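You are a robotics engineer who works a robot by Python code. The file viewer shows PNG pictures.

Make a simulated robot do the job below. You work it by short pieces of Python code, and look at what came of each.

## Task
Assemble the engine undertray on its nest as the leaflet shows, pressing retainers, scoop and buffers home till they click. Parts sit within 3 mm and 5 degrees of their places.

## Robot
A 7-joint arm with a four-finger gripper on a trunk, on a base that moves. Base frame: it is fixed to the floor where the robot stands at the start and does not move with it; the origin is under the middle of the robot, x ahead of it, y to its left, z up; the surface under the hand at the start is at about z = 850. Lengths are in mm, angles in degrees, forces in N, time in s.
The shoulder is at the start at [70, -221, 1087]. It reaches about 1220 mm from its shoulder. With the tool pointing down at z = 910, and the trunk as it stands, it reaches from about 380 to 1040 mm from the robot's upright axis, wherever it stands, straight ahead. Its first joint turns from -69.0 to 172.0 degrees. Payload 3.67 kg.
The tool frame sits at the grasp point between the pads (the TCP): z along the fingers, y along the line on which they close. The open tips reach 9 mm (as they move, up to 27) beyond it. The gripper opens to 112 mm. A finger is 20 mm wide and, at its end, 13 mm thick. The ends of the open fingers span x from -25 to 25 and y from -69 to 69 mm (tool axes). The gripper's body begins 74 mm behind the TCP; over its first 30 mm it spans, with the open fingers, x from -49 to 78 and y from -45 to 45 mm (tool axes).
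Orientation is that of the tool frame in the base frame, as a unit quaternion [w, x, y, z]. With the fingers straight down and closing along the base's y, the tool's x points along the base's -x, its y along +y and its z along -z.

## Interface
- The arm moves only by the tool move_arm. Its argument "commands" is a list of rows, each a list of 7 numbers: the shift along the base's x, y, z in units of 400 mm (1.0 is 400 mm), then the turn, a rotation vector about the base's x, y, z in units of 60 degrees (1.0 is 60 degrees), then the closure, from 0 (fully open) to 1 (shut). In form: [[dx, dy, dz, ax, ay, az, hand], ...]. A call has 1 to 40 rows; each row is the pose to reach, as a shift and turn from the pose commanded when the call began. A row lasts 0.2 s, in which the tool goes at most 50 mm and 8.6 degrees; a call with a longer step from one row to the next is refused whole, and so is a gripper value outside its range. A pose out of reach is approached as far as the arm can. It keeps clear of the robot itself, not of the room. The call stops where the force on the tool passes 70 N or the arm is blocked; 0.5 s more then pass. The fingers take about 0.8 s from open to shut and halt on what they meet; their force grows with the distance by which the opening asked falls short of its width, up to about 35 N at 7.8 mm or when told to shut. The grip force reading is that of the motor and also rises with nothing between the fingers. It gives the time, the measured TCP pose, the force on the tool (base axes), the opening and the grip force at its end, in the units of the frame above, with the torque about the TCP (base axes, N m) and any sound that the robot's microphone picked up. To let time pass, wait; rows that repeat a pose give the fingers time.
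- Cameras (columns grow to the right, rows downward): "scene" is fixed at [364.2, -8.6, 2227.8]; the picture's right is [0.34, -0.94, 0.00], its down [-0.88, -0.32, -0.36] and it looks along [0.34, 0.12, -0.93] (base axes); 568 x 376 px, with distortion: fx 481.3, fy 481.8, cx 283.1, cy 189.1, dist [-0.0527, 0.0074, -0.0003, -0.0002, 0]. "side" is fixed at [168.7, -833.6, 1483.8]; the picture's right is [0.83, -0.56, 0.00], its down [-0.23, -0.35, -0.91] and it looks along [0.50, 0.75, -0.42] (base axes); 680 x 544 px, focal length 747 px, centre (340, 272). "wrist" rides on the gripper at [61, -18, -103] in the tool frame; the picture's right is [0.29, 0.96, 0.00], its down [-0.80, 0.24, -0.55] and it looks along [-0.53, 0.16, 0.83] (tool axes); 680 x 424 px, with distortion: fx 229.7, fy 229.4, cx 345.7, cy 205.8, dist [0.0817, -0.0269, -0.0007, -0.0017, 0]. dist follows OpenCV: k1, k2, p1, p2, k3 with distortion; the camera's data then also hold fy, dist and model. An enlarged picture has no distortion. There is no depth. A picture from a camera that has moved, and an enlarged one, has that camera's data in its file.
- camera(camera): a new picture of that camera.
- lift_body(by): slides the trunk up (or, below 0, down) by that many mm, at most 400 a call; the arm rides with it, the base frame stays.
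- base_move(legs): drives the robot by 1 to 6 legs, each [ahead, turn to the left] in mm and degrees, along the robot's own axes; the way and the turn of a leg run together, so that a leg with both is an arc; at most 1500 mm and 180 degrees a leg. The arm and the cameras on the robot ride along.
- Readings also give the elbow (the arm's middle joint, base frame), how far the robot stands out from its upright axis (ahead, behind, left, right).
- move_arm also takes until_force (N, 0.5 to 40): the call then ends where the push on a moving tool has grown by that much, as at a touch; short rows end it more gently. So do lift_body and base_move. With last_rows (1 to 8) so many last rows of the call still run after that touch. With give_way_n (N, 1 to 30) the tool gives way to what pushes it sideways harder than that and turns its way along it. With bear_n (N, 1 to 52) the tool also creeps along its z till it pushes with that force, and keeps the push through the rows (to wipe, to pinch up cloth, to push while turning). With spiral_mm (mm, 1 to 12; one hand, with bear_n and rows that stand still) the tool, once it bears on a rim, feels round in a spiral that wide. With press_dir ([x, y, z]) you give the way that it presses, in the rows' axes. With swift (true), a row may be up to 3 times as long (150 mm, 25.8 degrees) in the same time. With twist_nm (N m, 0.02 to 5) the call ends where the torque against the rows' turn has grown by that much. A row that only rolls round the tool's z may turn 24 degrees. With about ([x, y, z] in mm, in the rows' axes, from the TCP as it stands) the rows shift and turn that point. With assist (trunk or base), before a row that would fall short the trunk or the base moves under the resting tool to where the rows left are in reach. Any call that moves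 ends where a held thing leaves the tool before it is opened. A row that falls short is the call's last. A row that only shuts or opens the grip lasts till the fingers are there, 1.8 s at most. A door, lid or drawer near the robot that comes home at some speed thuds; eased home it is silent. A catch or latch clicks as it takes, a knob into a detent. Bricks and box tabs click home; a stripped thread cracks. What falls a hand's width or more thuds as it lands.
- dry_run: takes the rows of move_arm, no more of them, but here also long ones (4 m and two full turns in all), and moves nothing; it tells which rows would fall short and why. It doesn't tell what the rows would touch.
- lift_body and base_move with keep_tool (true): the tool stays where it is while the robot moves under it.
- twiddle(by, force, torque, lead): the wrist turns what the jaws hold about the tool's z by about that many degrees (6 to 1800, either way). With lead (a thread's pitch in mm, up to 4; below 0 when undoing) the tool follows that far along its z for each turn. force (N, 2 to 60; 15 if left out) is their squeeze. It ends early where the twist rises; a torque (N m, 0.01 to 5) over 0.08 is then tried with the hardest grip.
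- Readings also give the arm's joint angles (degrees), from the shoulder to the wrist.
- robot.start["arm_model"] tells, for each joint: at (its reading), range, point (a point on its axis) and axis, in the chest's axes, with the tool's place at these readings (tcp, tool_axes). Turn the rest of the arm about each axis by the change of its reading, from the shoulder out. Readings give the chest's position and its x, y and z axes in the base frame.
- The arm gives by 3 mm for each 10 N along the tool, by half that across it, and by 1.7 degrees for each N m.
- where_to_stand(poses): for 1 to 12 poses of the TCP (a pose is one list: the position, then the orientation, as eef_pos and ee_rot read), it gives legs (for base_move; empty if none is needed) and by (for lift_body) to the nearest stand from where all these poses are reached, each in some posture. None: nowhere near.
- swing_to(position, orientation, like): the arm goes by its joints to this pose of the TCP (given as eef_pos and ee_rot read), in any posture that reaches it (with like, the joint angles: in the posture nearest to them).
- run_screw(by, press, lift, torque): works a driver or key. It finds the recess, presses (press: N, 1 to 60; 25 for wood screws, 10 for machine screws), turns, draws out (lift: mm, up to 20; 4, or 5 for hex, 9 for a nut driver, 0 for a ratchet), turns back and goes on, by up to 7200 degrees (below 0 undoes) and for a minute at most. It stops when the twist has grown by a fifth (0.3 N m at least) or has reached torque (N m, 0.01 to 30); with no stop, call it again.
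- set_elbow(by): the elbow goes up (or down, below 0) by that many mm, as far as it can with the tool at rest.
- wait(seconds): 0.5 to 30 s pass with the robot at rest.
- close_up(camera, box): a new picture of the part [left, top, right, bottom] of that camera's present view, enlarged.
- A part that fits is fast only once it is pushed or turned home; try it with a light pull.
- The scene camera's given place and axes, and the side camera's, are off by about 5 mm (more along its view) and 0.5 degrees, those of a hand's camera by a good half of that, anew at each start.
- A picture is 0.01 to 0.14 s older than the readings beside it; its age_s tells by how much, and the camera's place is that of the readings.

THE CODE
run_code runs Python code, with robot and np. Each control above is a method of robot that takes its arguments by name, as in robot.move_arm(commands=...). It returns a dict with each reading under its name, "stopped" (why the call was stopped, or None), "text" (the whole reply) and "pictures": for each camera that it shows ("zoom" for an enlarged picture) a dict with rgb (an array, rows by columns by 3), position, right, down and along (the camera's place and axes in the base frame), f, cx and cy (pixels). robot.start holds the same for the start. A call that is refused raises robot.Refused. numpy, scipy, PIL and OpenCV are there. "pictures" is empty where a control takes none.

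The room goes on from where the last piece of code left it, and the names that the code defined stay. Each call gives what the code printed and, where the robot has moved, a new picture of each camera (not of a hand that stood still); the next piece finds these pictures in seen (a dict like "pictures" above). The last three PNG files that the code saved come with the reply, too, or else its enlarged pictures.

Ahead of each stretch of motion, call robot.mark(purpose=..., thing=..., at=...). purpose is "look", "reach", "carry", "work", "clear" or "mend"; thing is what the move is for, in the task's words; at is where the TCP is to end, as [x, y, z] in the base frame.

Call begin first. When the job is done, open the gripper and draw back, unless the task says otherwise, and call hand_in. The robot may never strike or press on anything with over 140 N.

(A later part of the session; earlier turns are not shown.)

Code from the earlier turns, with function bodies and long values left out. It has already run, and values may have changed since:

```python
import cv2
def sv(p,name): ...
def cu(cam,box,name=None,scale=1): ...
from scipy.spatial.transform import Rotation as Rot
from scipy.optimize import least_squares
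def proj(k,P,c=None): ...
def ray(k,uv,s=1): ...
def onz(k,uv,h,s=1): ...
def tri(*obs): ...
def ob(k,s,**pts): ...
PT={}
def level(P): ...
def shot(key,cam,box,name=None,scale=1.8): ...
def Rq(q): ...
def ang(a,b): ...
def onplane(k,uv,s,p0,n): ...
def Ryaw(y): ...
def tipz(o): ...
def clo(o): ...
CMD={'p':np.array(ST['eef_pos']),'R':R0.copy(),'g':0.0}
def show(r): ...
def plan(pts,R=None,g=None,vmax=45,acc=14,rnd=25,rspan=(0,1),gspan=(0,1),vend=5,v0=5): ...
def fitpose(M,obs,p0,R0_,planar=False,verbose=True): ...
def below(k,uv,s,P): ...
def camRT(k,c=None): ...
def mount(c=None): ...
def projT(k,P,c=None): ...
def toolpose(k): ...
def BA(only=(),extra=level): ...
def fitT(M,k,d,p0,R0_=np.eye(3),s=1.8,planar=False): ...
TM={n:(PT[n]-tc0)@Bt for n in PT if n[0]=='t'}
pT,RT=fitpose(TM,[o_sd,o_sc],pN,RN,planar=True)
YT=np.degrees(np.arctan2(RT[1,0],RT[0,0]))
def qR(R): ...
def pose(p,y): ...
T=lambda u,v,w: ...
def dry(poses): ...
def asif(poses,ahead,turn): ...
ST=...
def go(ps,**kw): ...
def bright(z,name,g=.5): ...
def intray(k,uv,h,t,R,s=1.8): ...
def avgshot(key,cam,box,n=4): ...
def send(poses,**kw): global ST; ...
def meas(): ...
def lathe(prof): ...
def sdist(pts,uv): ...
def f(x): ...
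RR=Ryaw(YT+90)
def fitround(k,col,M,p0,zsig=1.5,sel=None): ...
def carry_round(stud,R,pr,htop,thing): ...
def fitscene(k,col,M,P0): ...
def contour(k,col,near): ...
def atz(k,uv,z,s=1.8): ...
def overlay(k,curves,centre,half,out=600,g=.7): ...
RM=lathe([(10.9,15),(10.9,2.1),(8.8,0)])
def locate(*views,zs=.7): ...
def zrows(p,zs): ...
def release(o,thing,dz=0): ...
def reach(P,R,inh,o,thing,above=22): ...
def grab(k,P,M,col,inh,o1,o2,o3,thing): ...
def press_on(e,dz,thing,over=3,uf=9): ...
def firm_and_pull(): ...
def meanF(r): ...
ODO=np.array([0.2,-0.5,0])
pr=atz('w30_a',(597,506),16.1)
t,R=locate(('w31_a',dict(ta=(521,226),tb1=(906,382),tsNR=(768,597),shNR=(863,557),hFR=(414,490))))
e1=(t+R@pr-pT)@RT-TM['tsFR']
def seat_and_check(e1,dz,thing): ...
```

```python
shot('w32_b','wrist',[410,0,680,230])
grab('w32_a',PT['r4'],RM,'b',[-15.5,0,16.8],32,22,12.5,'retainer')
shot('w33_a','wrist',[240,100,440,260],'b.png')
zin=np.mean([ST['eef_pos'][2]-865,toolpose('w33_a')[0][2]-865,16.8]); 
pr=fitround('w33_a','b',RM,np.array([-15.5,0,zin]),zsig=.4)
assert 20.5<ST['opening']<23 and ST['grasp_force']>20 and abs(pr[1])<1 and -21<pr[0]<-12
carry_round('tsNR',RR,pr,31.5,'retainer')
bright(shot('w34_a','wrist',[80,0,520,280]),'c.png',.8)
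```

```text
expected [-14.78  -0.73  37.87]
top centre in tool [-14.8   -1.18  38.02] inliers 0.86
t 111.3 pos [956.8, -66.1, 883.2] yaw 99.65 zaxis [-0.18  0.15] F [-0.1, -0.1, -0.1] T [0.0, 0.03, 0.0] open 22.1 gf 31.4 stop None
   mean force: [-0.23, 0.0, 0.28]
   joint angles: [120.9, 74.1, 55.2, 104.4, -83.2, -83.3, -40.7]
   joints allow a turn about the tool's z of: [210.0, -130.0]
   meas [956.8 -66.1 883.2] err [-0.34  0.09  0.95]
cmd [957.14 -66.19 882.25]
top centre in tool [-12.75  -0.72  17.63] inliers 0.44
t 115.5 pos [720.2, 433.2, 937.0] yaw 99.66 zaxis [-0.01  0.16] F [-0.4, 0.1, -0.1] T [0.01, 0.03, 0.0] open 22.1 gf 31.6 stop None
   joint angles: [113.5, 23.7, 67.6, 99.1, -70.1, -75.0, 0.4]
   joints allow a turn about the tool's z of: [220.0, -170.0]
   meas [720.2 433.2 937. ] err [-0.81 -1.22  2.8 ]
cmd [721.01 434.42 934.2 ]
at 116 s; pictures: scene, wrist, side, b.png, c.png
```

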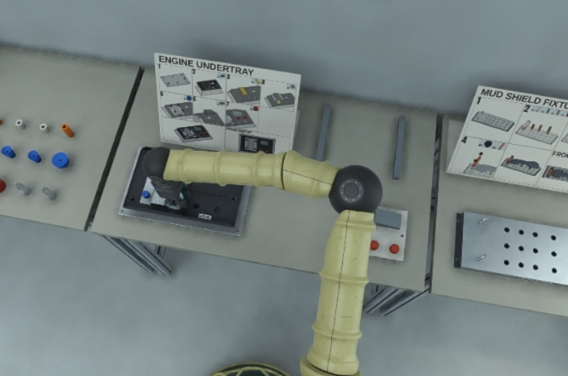

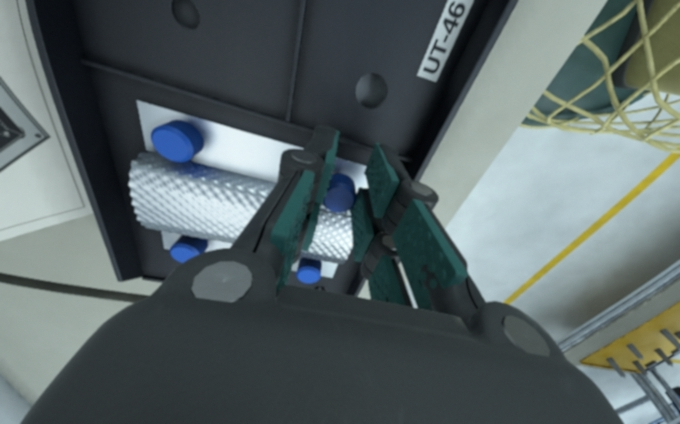

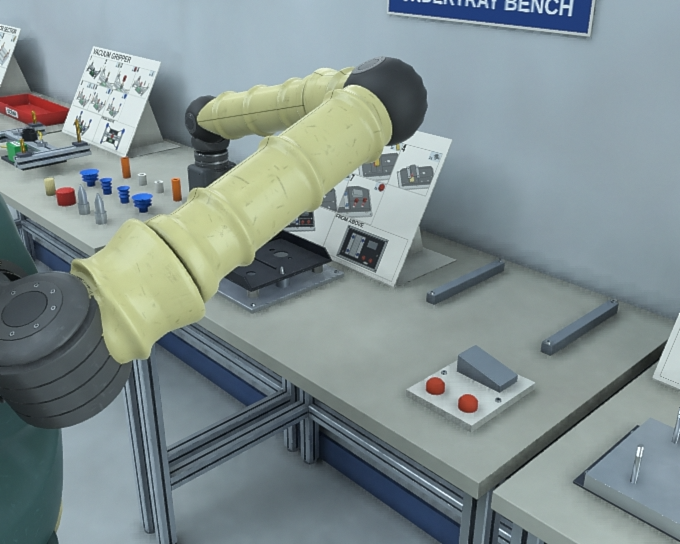

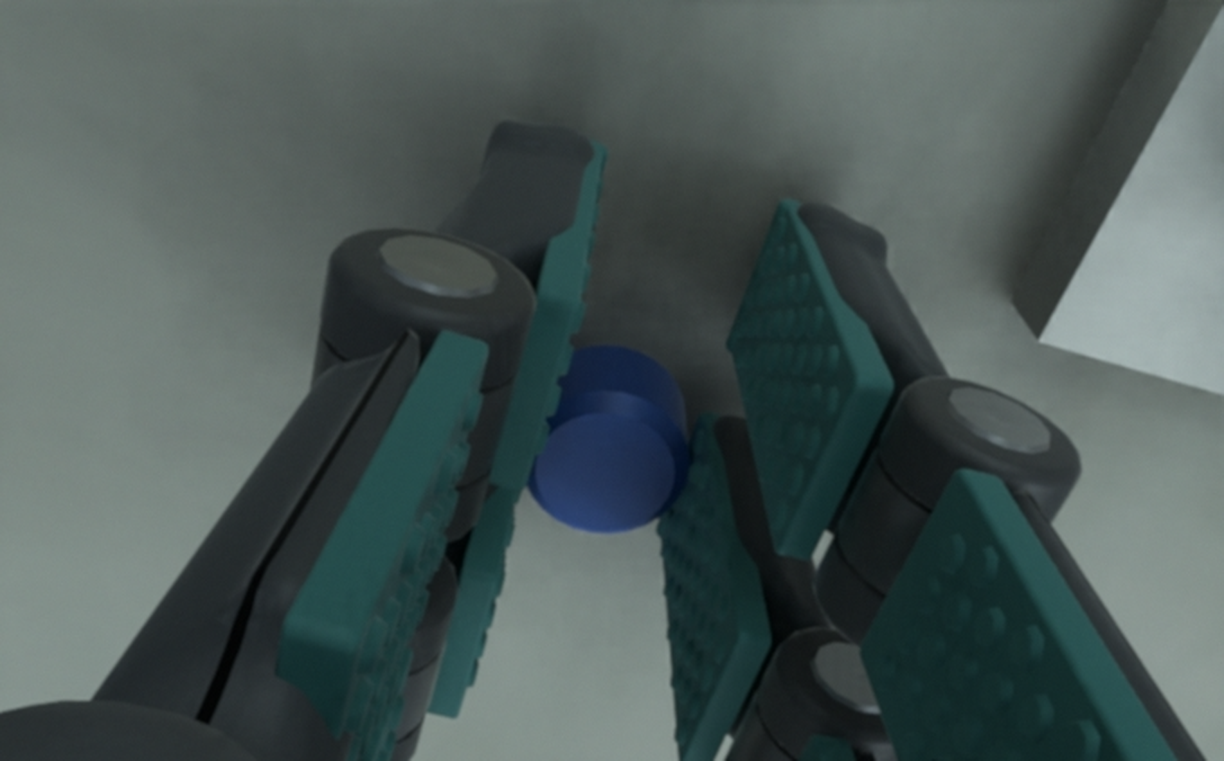

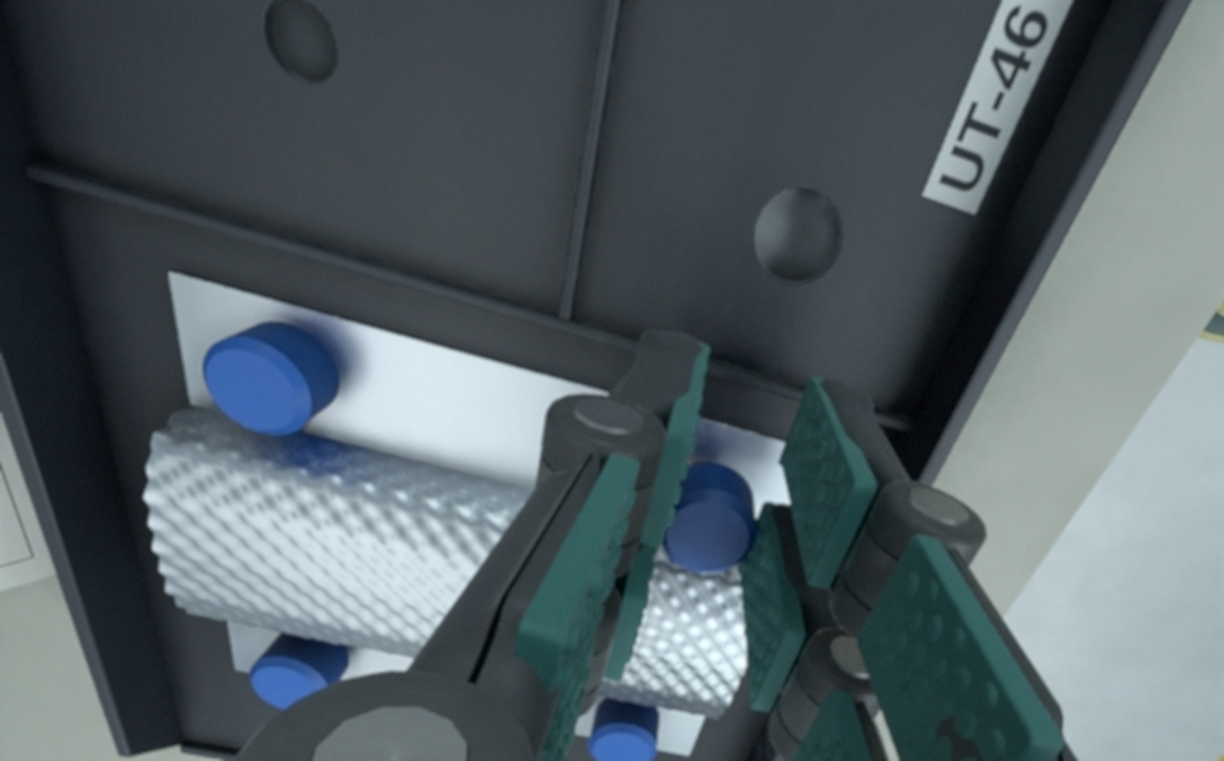

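```python
pr=(atz('w33_a',(605,473),17.4)+atz('w34_a',(707,537),17.4))/2; print(pr)
t,R=locate(('w34_a',dict(ta=(301,40),tb1=(798,235),shFR=(167,271),rFR=(252,388),rNL=(622,747),shNL=(691,754),shFL=(234,669))),zs=1)
e1=(t+R@pr-pT)@RT-TM['tsNR']; print(e1)
if np.linalg.norm(e1[:2])<3.5: print(seat_and_check(e1,e1[2]-5,'retainer'))
```

```text
[-12.34  -0.32  17.4 ]
locate: res [-1.  -0.9 -0.3 -0.5  0.5 -0.1  1.   1.4 -0.   1.9 -1.5 -0.3  1.5 -0.5] dx [-0.01 -0.5  -0.2  -0.06  0.02  0.07]
[-1.98 -1.74 21.97]
t 117.9 pos [722.2, 436.5, 920.6] yaw 99.65 zaxis [-0.25  0.06] F [1.7, -3.9, 1.9] T [-0.06, 0.11, 0.01] open 22.1 gf 31.7 stop stopped in row 10: the force on the tool changed by as much as was asked; the commanded pose now lies on the row's line, as far along as the tool got
   joint angles: [112.9, 23.2, 66.5, 98.7, -70.4, -73.8, 0.3]
   joints allow a turn about the tool's z of: [220.0, -170.0]
   heard: snap
   stopped in row 10: the force on the tool changed by as much as was asked; the commanded pose now lies on the row's line, as far along as the tool got
   meas [722.2 436.5 920.6] err [-0.46  0.02  0.03]
above seat 3.3312240365783055 3.3660401134106905
False
at 118 s; pictures: scene, wrist, side
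```

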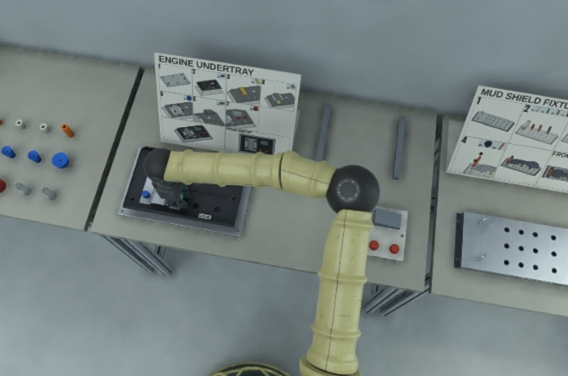

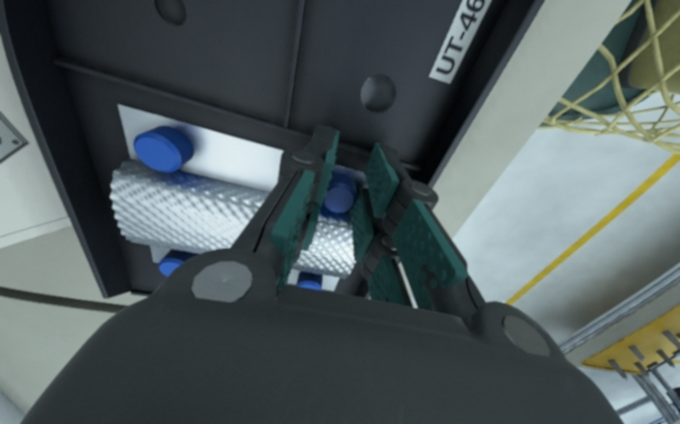

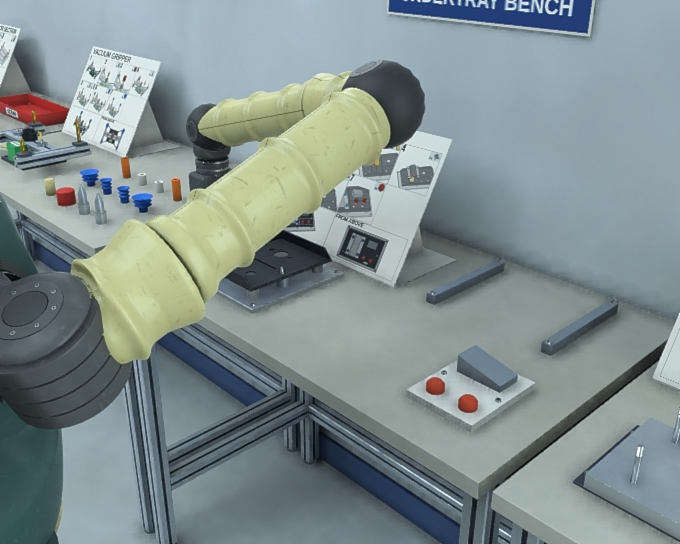

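```python
src=np.array([(340,325),(459,372),(275,489),(393,538),(465,577),(549,612),(216,498),(629,557)],float)
dst=np.array([TM[n][:2] for n in ['tsFL','tsFR','tsNL','tsNR','tb1','tb2','tL','tR']])
H,_=cv2.findHomography(src,dst); tr=lambda p: cv2.perspectiveTransform(np.array([p],float),H)[0]
q=tr([(540,367),(643,408),(613,485),(509,444)]); print(np.abs(tr(src)-dst).max(),q,q.mean(0),TM['tb'])
p=CMD['p']+[0.2,-.6,-.5]
r=send(zrows(p,[1,2.3,2.3,2.3]))
if meanF(r)[2]<-1:
    release(32,'retainer',-2)
    scp=np.mean([PT[n] for n in ['scFL','scFR','scNL','scNR']],0); scp[2]=861.6
    scy=np.mean([ang(PT['scFR'],PT['scFL']),ang(PT['scNR'],PT['scNL'])]); print(scp,scy)
    reach(scp,Ryaw(scy),[0,0,30],60,'scoop',above=33)
    shot('w35_a','wrist',[190,30,530,280],'c.png')
    bright(shot('s35_sd','side',[160,195,273,285]),'a.png',.8)
```

```text
0.5728991486728461 [[  68.24  -37.6 ]
 [  68.07 -116.46]
 [  22.87 -117.56]
 [  22.46  -37.76]] [ 45.41 -77.35] [ 44.25 -77.65  -0.03]
t 118.8 pos [721.8, 436.4, 920.6] yaw 99.65 zaxis [-0.41  0.05] F [2.0, -2.0, -2.4] T [-0.08, 0.11, 0.02] open 22.1 gf 31.6 stop None
   mean force: [1.63, -1.7, -2.02]
   joint angles: [112.9, 23.2, 66.5, 98.8, -70.3, -73.8, 0.3]
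   joints allow a turn about the tool's z of: [220.0, -170.0]
   meas [721.8 436.4 920.6] err [-1.06  0.52 -1.77]
t 120.1 pos [722.7, 434.2, 918.8] yaw 99.66 zaxis [0.15 0.18] F [-0.3, -0.5, -0.3] T [0.01, -0.04, 0.01] open 31.7 gf 0.0 stop None
   joint angles: [113.0, 23.2, 66.3, 99.0, -70.8, -73.4, 0.5]
   joints allow a turn about the tool's z of: [220.0, -170.0]
   meas [722.7 434.2 918.8] err [-0.16 -1.68 -1.57]
[ 885.95 -157.16  861.6 ] 99.7220366241682
t 125.0 pos [885.8, -156.2, 923.8] yaw 99.82 zaxis [0.07 0.09] F [0.3, 0.0, 0.4] T [0.0, 0.01, -0.02] open 59.6 gf 0.1 stop None
   joint angles: [130.9, 89.0, 55.6, 114.9, -86.7, -95.5, -42.3]
   joints allow a turn about the tool's z of: [210.0, -130.0]
   meas [ 885.8 -156.2  923.8] err [ 0.05  0.46 -0.8 ]
cmd [ 885.75 -156.66  924.6 ]
elbow [598.5, -538.8, 1094.1]
at 125 s; pictures: scene, wrist, side, c.png, a.png
```

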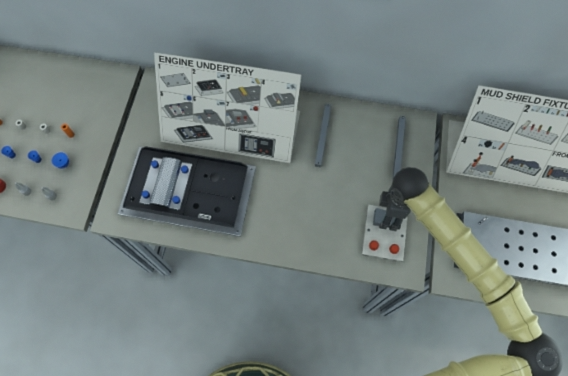

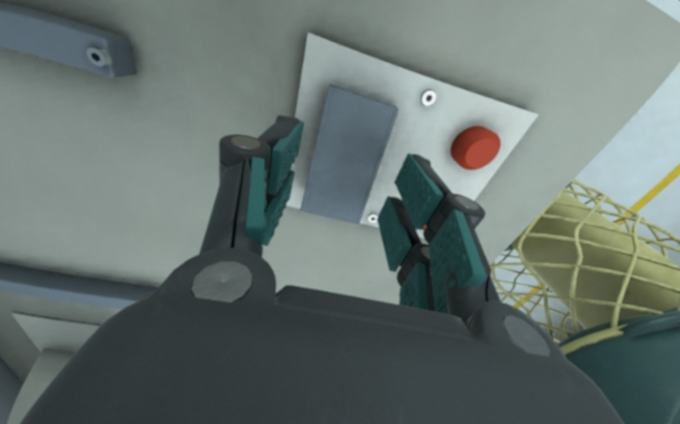

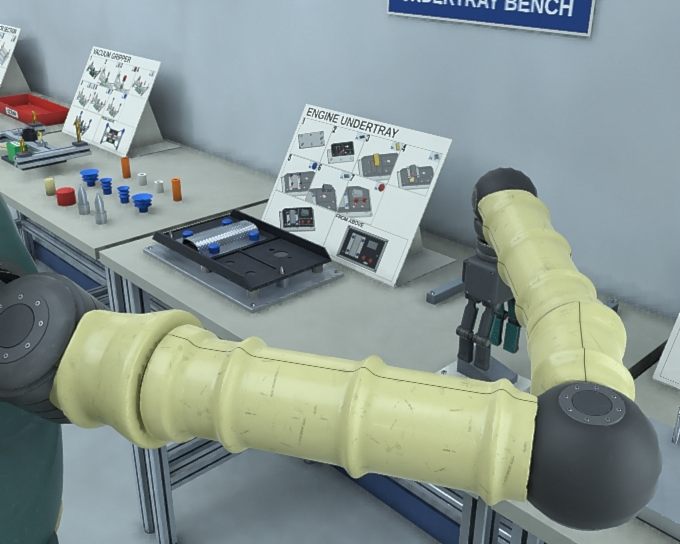

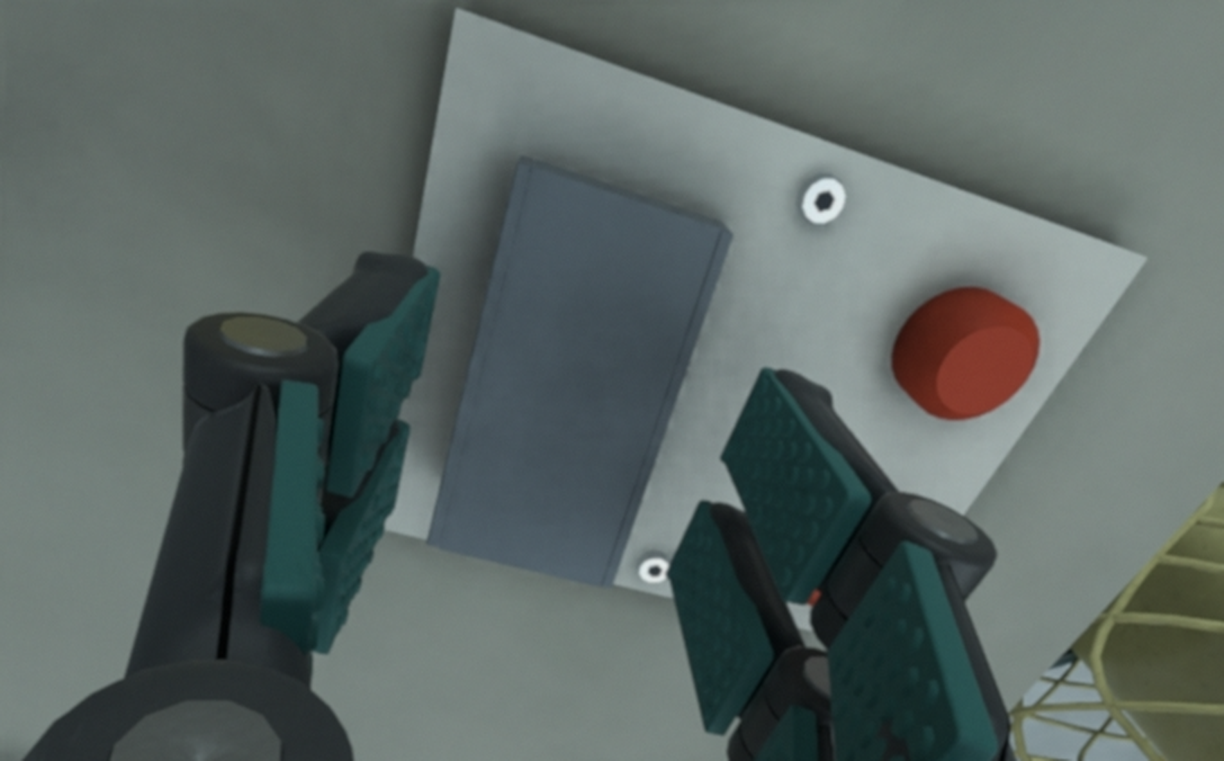

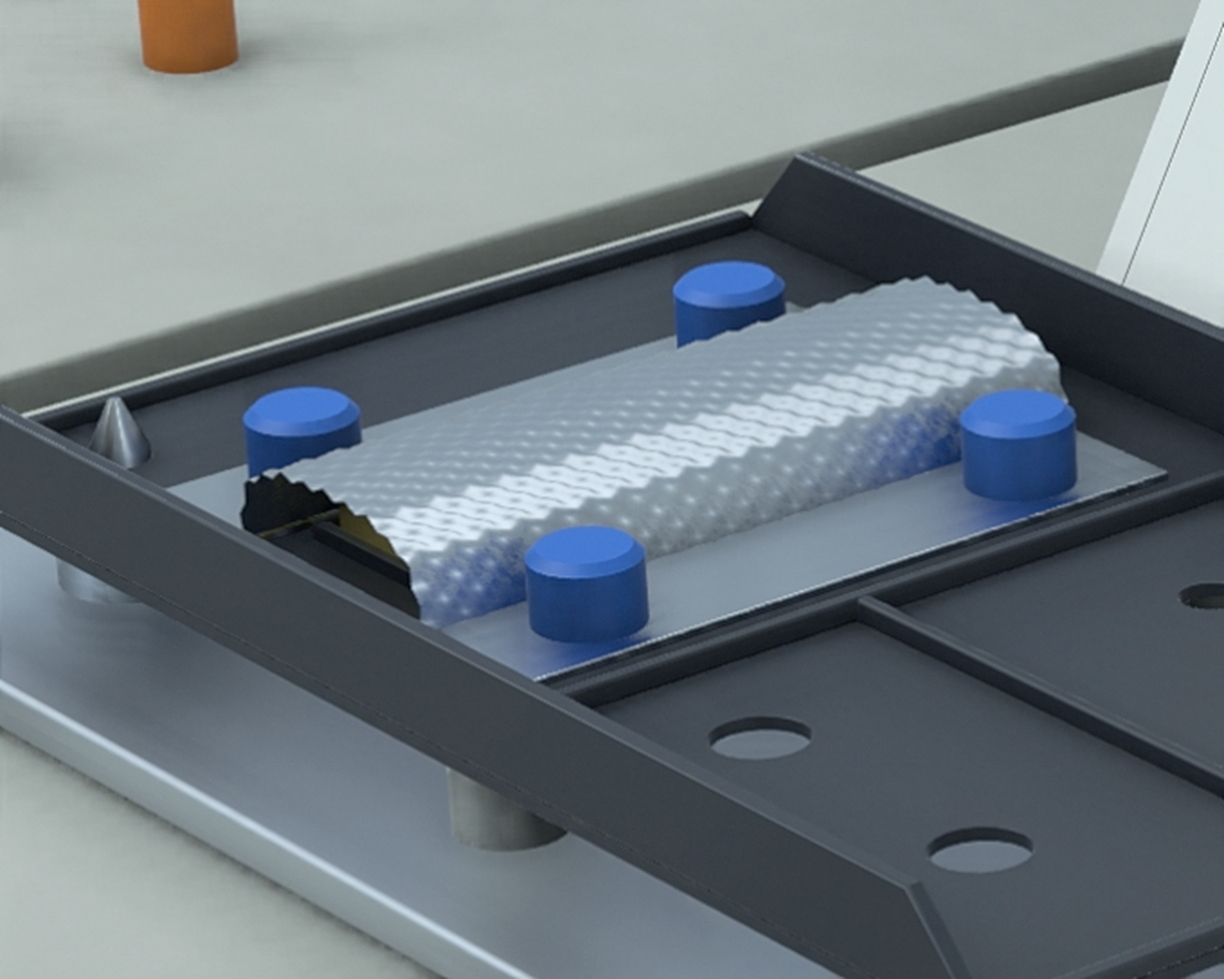

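```python
CM={'FR':(39.7,-22,-11.7),'NR':(39.7,22,-11.7),'FL':(-39.7,-22,-29.5),'NL':(-39.7,22,-29.5),'bFR':(39.7,-22,0),'bNR':(39.7,22,0)}
pc,Rc=fitT(CM,'w35_a',dict(FR=(517,165),NR=(733,234),FL=(427,543),NL=(613,587),bFR=(521,155),bNR=(722,222)),np.array([0,0,62.5]),planar=True)
t,R=toolpose('w35_a')
tgt=CMD['p']+R@(pc-[0,0,30.5])
robot.mark(purpose='reach',thing='scoop',at=list(tgt))
ps=plan([tgt+[0,0,20],tgt],g=clo(55),vmax=11,acc=4,vend=2,v0=3,rnd=6)
go(ps+[(tgt,CMD['R'],clo(45)),(tgt,CMD['R'],clo(35))])
bright(shot('w36_a','wrist',[190,30,530,280]),'c.png',.8)
```

```text
in tool: res 1.1 p [ 1.61  0.18 62.24] rot [ 0.    0.   -0.14]
t 127.3 pos [885.5, -159.2, 891.3] yaw 99.82 zaxis [-0.1   0.24] F [0.0, -0.5, 1.4] T [0.05, -0.01, -0.02] open 44.8 gf 34.1 stop None
   mean force: [0.39, -0.19, 1.01]
   joint angles: [129.3, 89.6, 53.7, 115.2, -88.4, -92.5, -42.6]
   joints allow a turn about the tool's z of: [210.0, -130.0]
   meas [ 885.5 -159.2  891.3] err [-0.36 -1.03 -1.55]
cmd [ 885.86 -158.17  892.85]
at 127 s; pictures: scene, wrist, side, c.png
```

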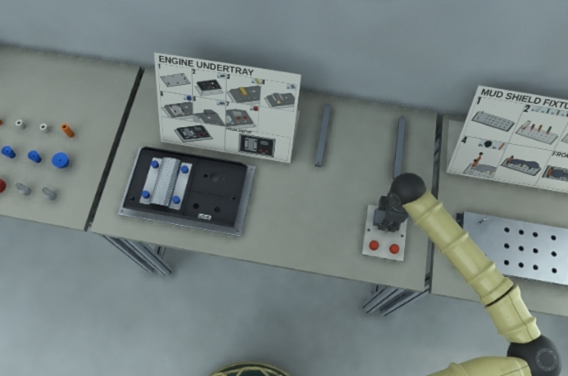

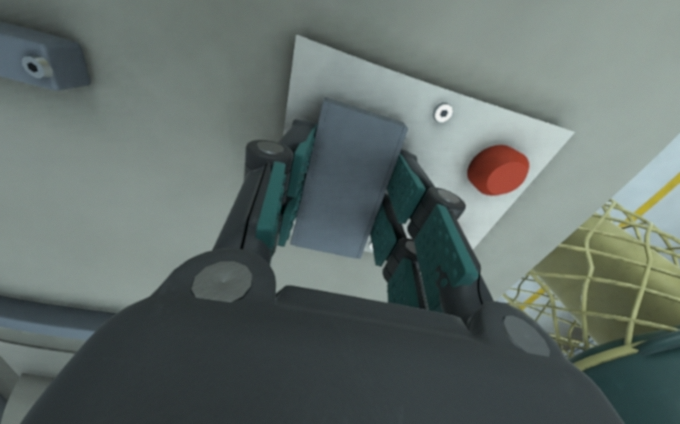

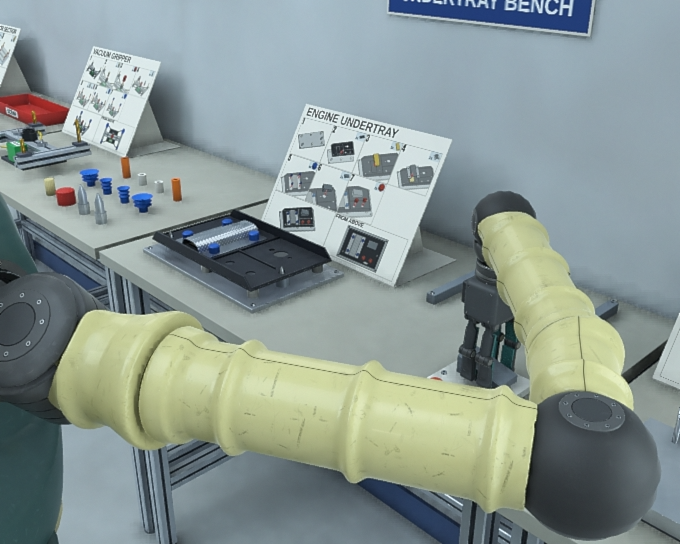

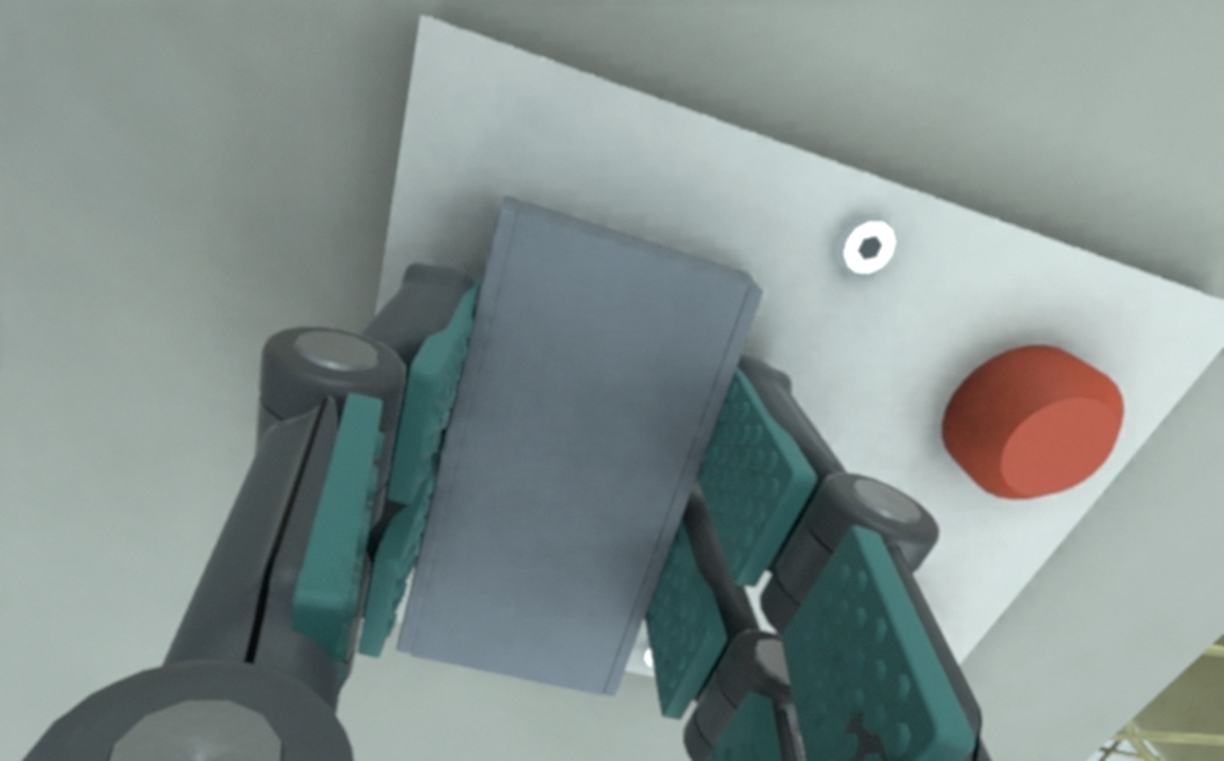

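```python
pc,Rc=fitT(CM,'w36_a',dict(FR=(499,212),NR=(762,292),FL=(397,650),NL=(615,696),bFR=(506,196),bNR=(747,274)),np.array([0,0,30.]),planar=True)
sct=(TM['ta']+TM['tb']+TM['tc'])/3; sct[2]=0
Rg=Ryaw(YT+90)@Rc.T; hov=pT+RT@sct+[0,0,16]-ODO-Rg@pc
robot.mark(purpose='carry',thing='scoop',at=list(hov))
up=CMD['p'].copy(); up[2]=990; c=hov.copy(); c[2]=985
go(plan([up,c,hov],R=Rg,rnd=[45,28],rspan=(.15,.85),vmax=45,acc=8,vend=2,v0=2))
bright(shot('w37_a','wrist',[190,0,630,280]),'c.png',.8)
bright(shot('c37_sd','side',[235,195,348,285]),'a.png',.8)
shot('h37_sc','scene',[340,200,435,263],'b.png',2)
```

```text
in tool: res 1.1 p [-1.21 -0.07 29.94] rot [ 0.    0.   -0.16]
t 132.3 pos [829.6, 370.8, 930.5] yaw 99.82 zaxis [-0.1   0.24] F [-0.7, -0.1, -1.8] T [0.03, 0.01, 0.02] open 44.8 gf 33.4 stop None
   joint angles: [113.2, 31.1, 64.5, 94.6, -70.7, -76.1, -11.4]
   joints allow a turn about the tool's z of: [240.0, -160.0]
   meas [829.6 370.8 930.5] err [ 0.62  0.18 -0.51]
cmd [828.98 370.62 931.01]
at 132 s; pictures: scene, wrist, side, c.png, a.png, b.png
```

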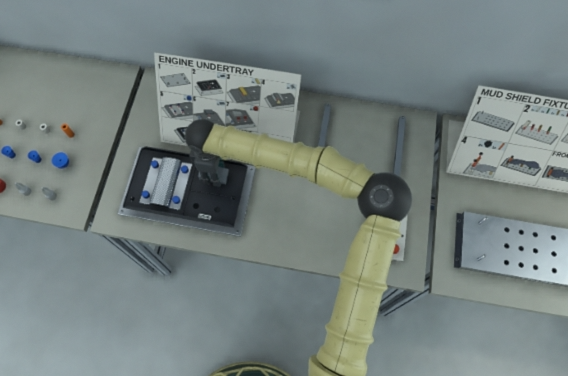

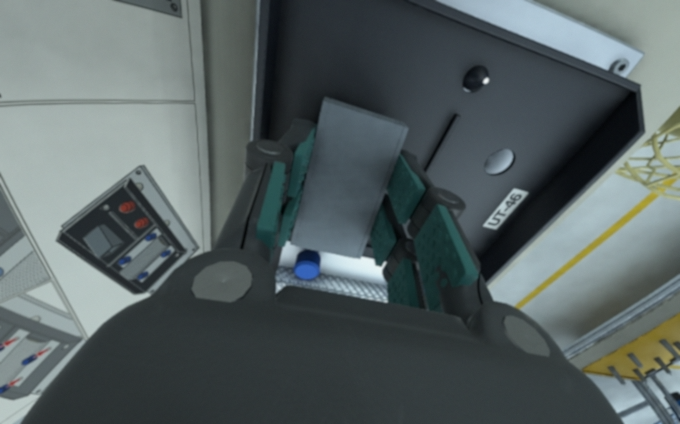

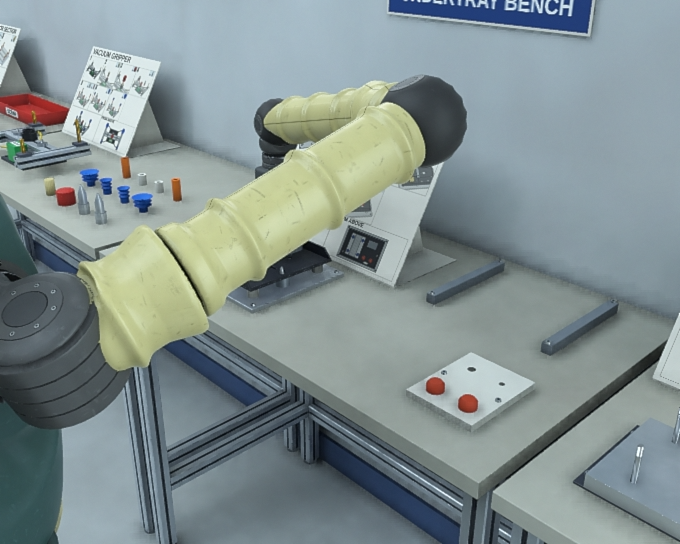

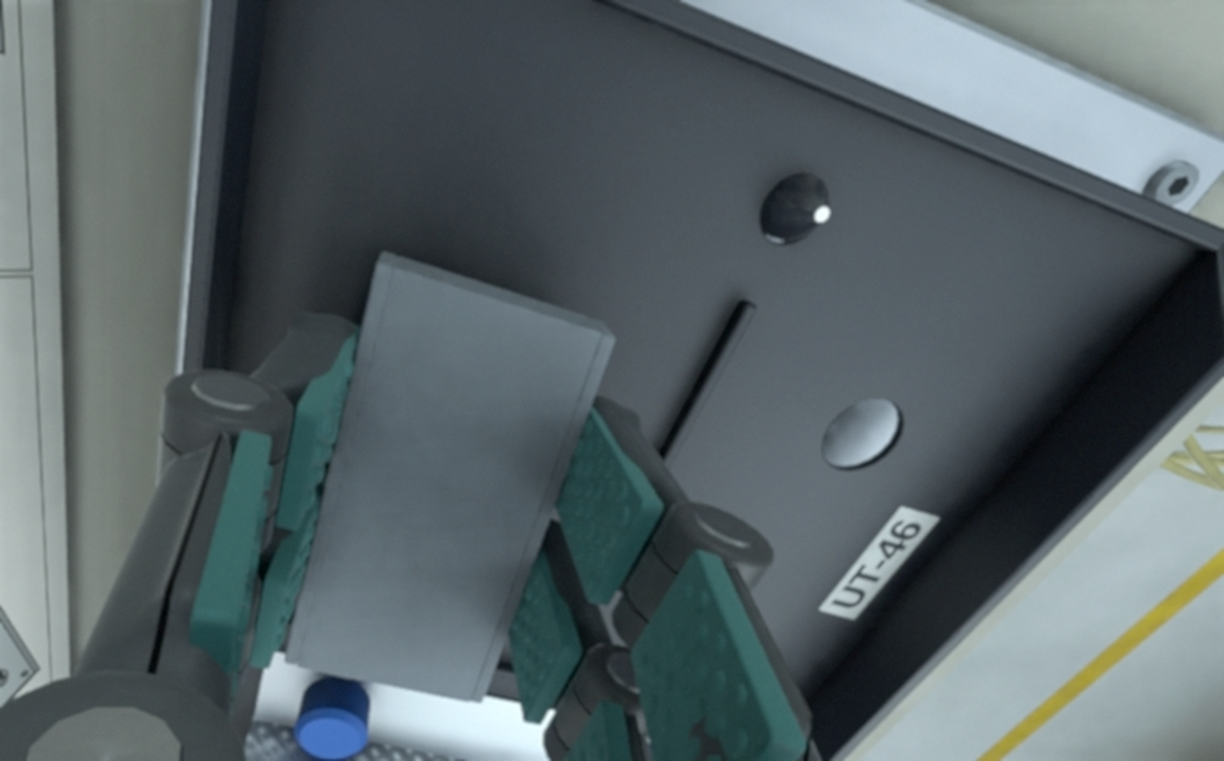

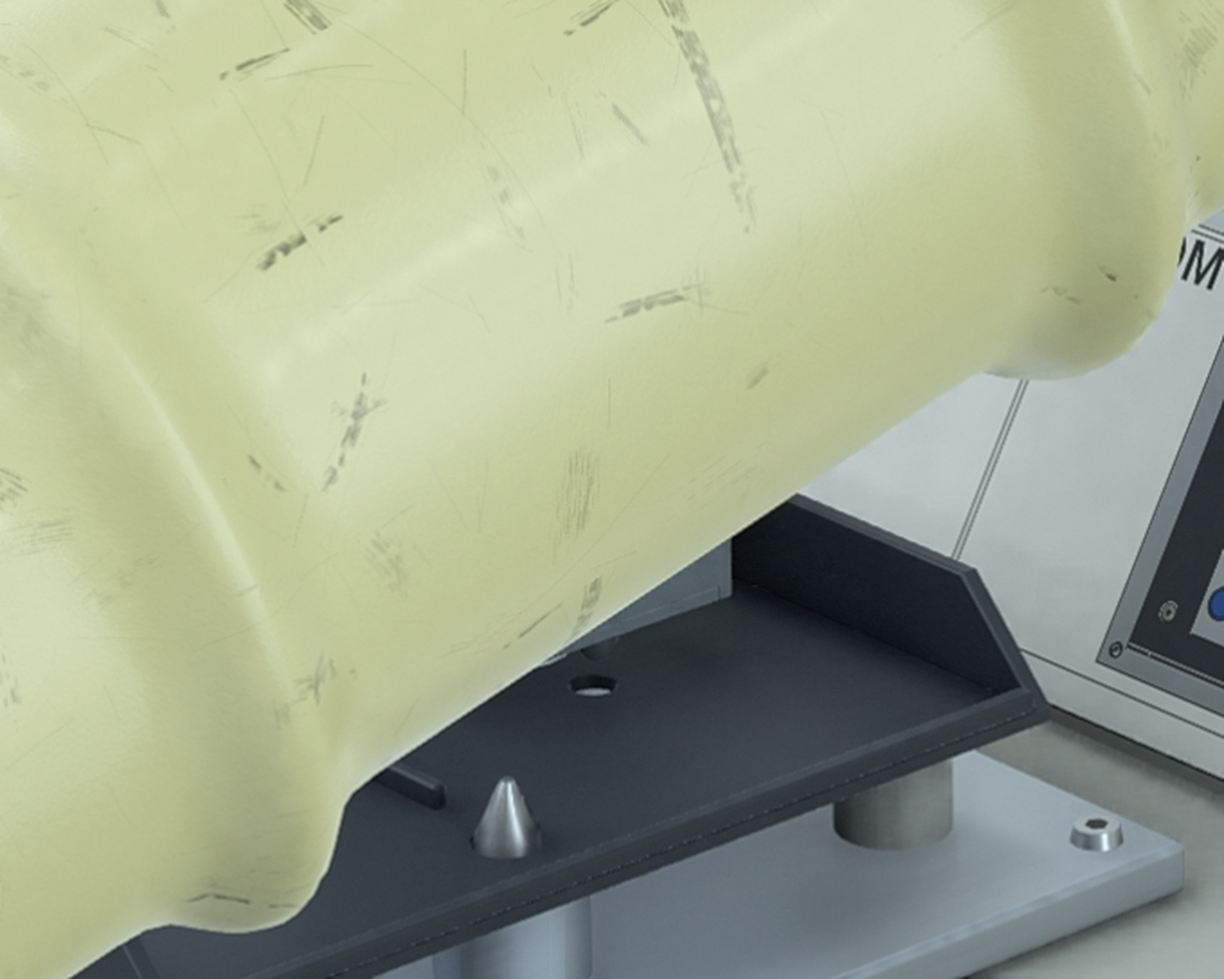

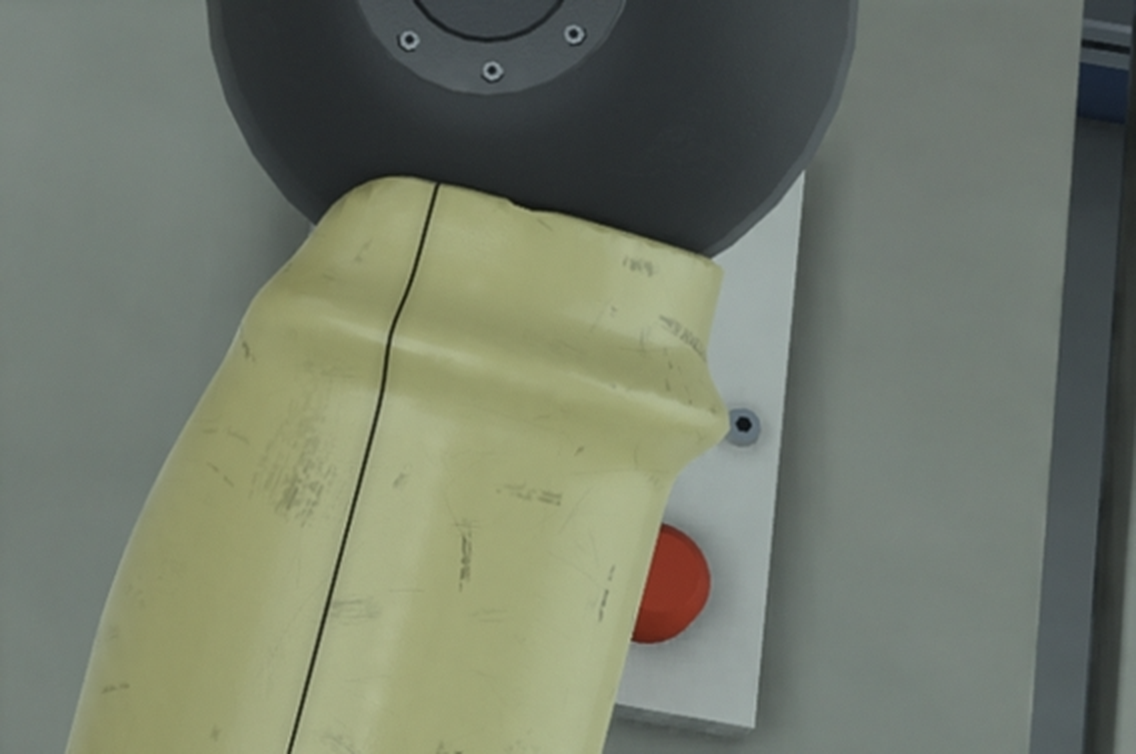

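```python
TM['sNR']=(PT['sNR']-pT)@RT
t,R=locate(('w37_a',dict(pinR=(822,214),tb2=(862,433),rFR=(331,735),sNR=(1177,185))))
pc,Rc=fitT(CM,'w37_a',dict(FR=(375,265),NR=(616,338),FL=(283,661),NL=(481,702),bFR=(382,251),bNR=(602,322)),pc,planar=True)
e1=(t+R@pc-pT)@RT-sct; print(e1,np.degrees(Rot.from_matrix(R@Rc@Ryaw(YT+90).T).as_rotvec()))
if np.linalg.norm(e1[:2])<2.5:
    e=RT@np.r_[-e1[:2],0]; seat=CMD['p']+e+[0,0,-e1[2]]
    robot.mark(purpose='work',thing='scoop',at=list(seat))
    r=send(plan([CMD['p']+e+[0,0,-2.5],seat+[0,0,-7]],vmax=2.5,acc=1,rnd=1,v0=1.5,vend=1.5),until_force=16)
    print('above seat',CMD['p'][2]-seat[2],r['eef_pos'][2]-seat[2])
    bright(shot('c38_sd','side',[235,195,348,285]),'a.png',.8)
```

```text
locate: res [-0.2 -0.8  0.6 -0.2  0.2  0.9 -0.4  0.4] dx [-0.08 -1.28  0.14  0.07 -0.01  0.02]
in tool: res 1.8 p [-0.83 -0.28 29.58] rot [ 0.    0.   -0.07]
[-0.27 -0.99 15.91] [ 0.29  0.12 -0.07]
t 134.6 pos [830.2, 370.1, 914.8] yaw 99.82 zaxis [-0.03  0.32] F [-0.4, 0.7, 15.6] T [-0.08, 0.05, -0.04] open 44.8 gf 33.6 stop None
   joint angles: [112.6, 30.7, 63.6, 94.6, -71.2, -74.7, -11.4]
   joints allow a turn about the tool's z of: [240.0, -160.0]
   heard: snap
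   meas [830.2 370.1 914.8] err [ 1.12 -1.54  6.7 ]
above seat -7.0 -0.3012427664527877
at 135 s; pictures: scene, wrist, side, a.png
```

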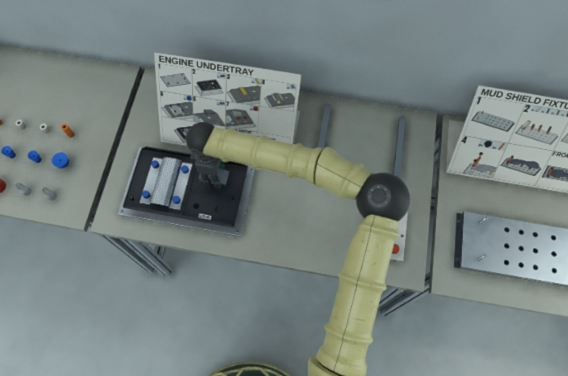

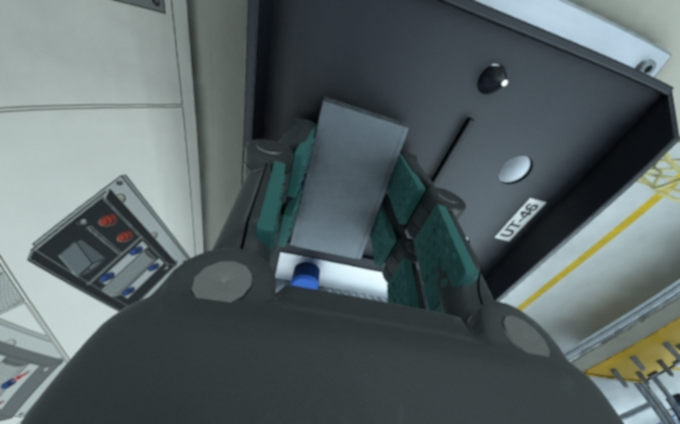

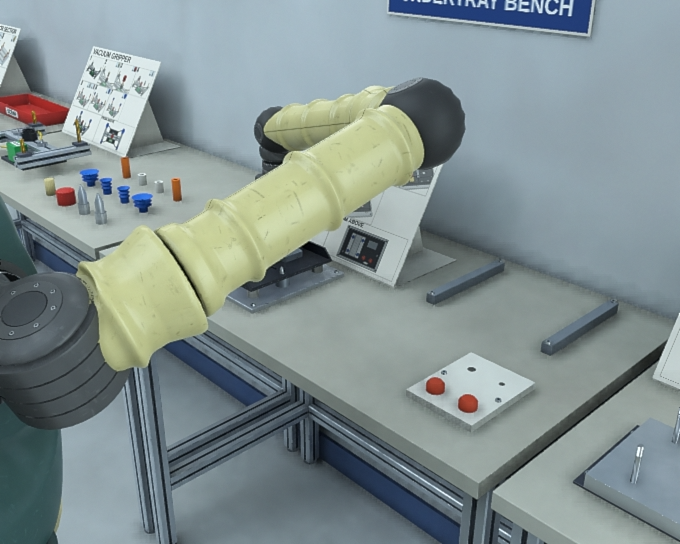

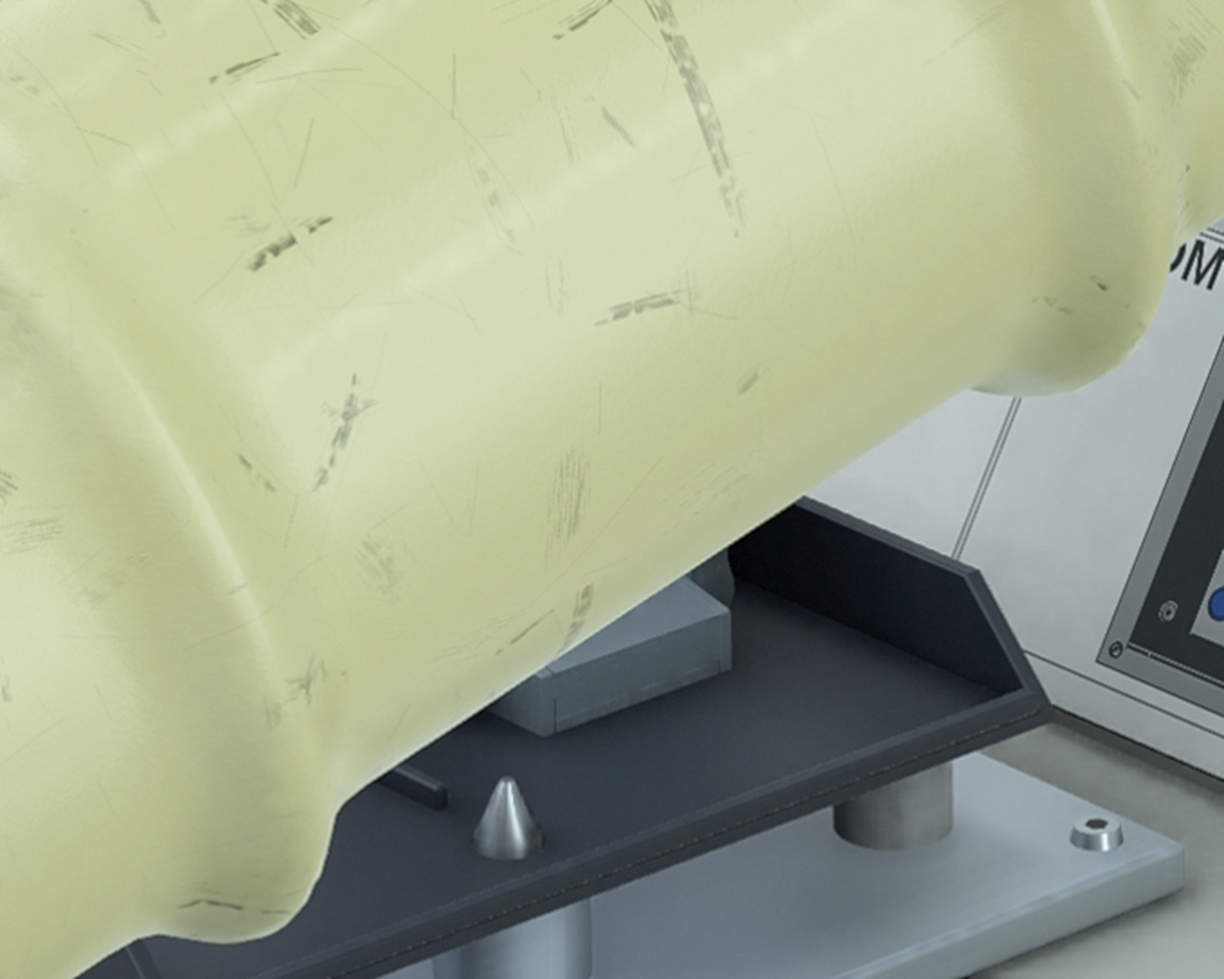

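```python
vs=[('parts_sd','b1'),('parts_sc','b1'),('w1_c','b1'),('parts_sd','b2'),('parts_sc','b2'),('w1_c','b2')]
cs=[contour(k,'r',proj(k,PT[n])) for k,n in vs]
def f(x):
    M=lathe([(x[0],-x[1]),(x[0],-x[2]),(x[0]-x[2],0)]); P={'b1':x[3:6],'b2':x[6:9]}
    return np.concatenate([sdist(c,proj(k,P[n]+M)) for c,(k,n) in zip(cs,vs)])
s=least_squares(f,np.r_[14.5,16,4,PT['b1'],PT['b2']],loss='soft_l1'); print(s.x,np.std(s.fun))
bx=s.x; BM=lathe([(bx[0],bx[1]),(bx[0],bx[2]),(bx[0]-bx[2],0)]); B1=bx[3:6]; B2=bx[6:9]
r=send(zrows(seat+[.3,-.4,0],[-2,1,2.5,2.5,2.5]))
if meanF(r)[2]<-1.5:
    release(54,'scoop',-2.3)
    reach(B1,RR,[0,0,13.5],44,'buffer',above=26)
    shot('w39_a','wrist',[240,80,440,240],'c.png')
    bright(shot('c39_sd','side',[225,205,338,295]),'a.png',.8)
```

```text
[  13.7    16.55    5.22  797.1  -142.27  878.26  807.19 -201.43  878.37] 0.5888651705122678
t 135.7 pos [830.6, 370.3, 915.3] yaw 99.82 zaxis [-0.1   0.24] F [-2.5, 0.4, -4.0] T [-0.02, -0.07, 0.01] open 44.8 gf 33.7 stop None
   mean force: [-2.21, 0.31, -3.57]
   joint angles: [112.4, 30.9, 64.1, 94.6, -71.5, -75.3, -11.3]
   joints allow a turn about the tool's z of: [240.0, -160.0]
   meas [830.6 370.3 915.3] err [ 1.22 -0.94 -2.3 ]
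t 136.4 pos [830.6, 369.6, 915.4] yaw 99.82 zaxis [-0.1   0.24] F [-0.2, 0.2, 0.1] T [0.01, -0.02, 0.02] open 53.9 gf 0.1 stop None
   joint angles: [112.4, 30.9, 64.1, 94.5, -71.5, -75.2, -11.3]
   joints allow a turn about the tool's z of: [240.0, -160.0]
   meas [830.6 369.6 915.4] err [ 1.22 -1.64  0.1 ]
t 140.4 pos [799.5, -143.4, 918.0] yaw 99.82 zaxis [-0.03  0.32] F [0.2, 0.7, -0.6] T [0.01, -0.01, 0.03] open 44.1 gf 0.0 stop None
   joint angles: [132.5, 94.2, 56.2, 127.0, -87.1, -98.3, -34.3]
   joints allow a turn about the tool's z of: [200.0, -130.0]
   meas [ 799.5 -143.4  918. ] err [ 2.6  -1.63  0.24]
cmd [ 796.9  -141.77  917.76]
elbow [571.3, -559.8, 1065.0]
at 140 s; pictures: scene, wrist, side, c.png, a.png
```

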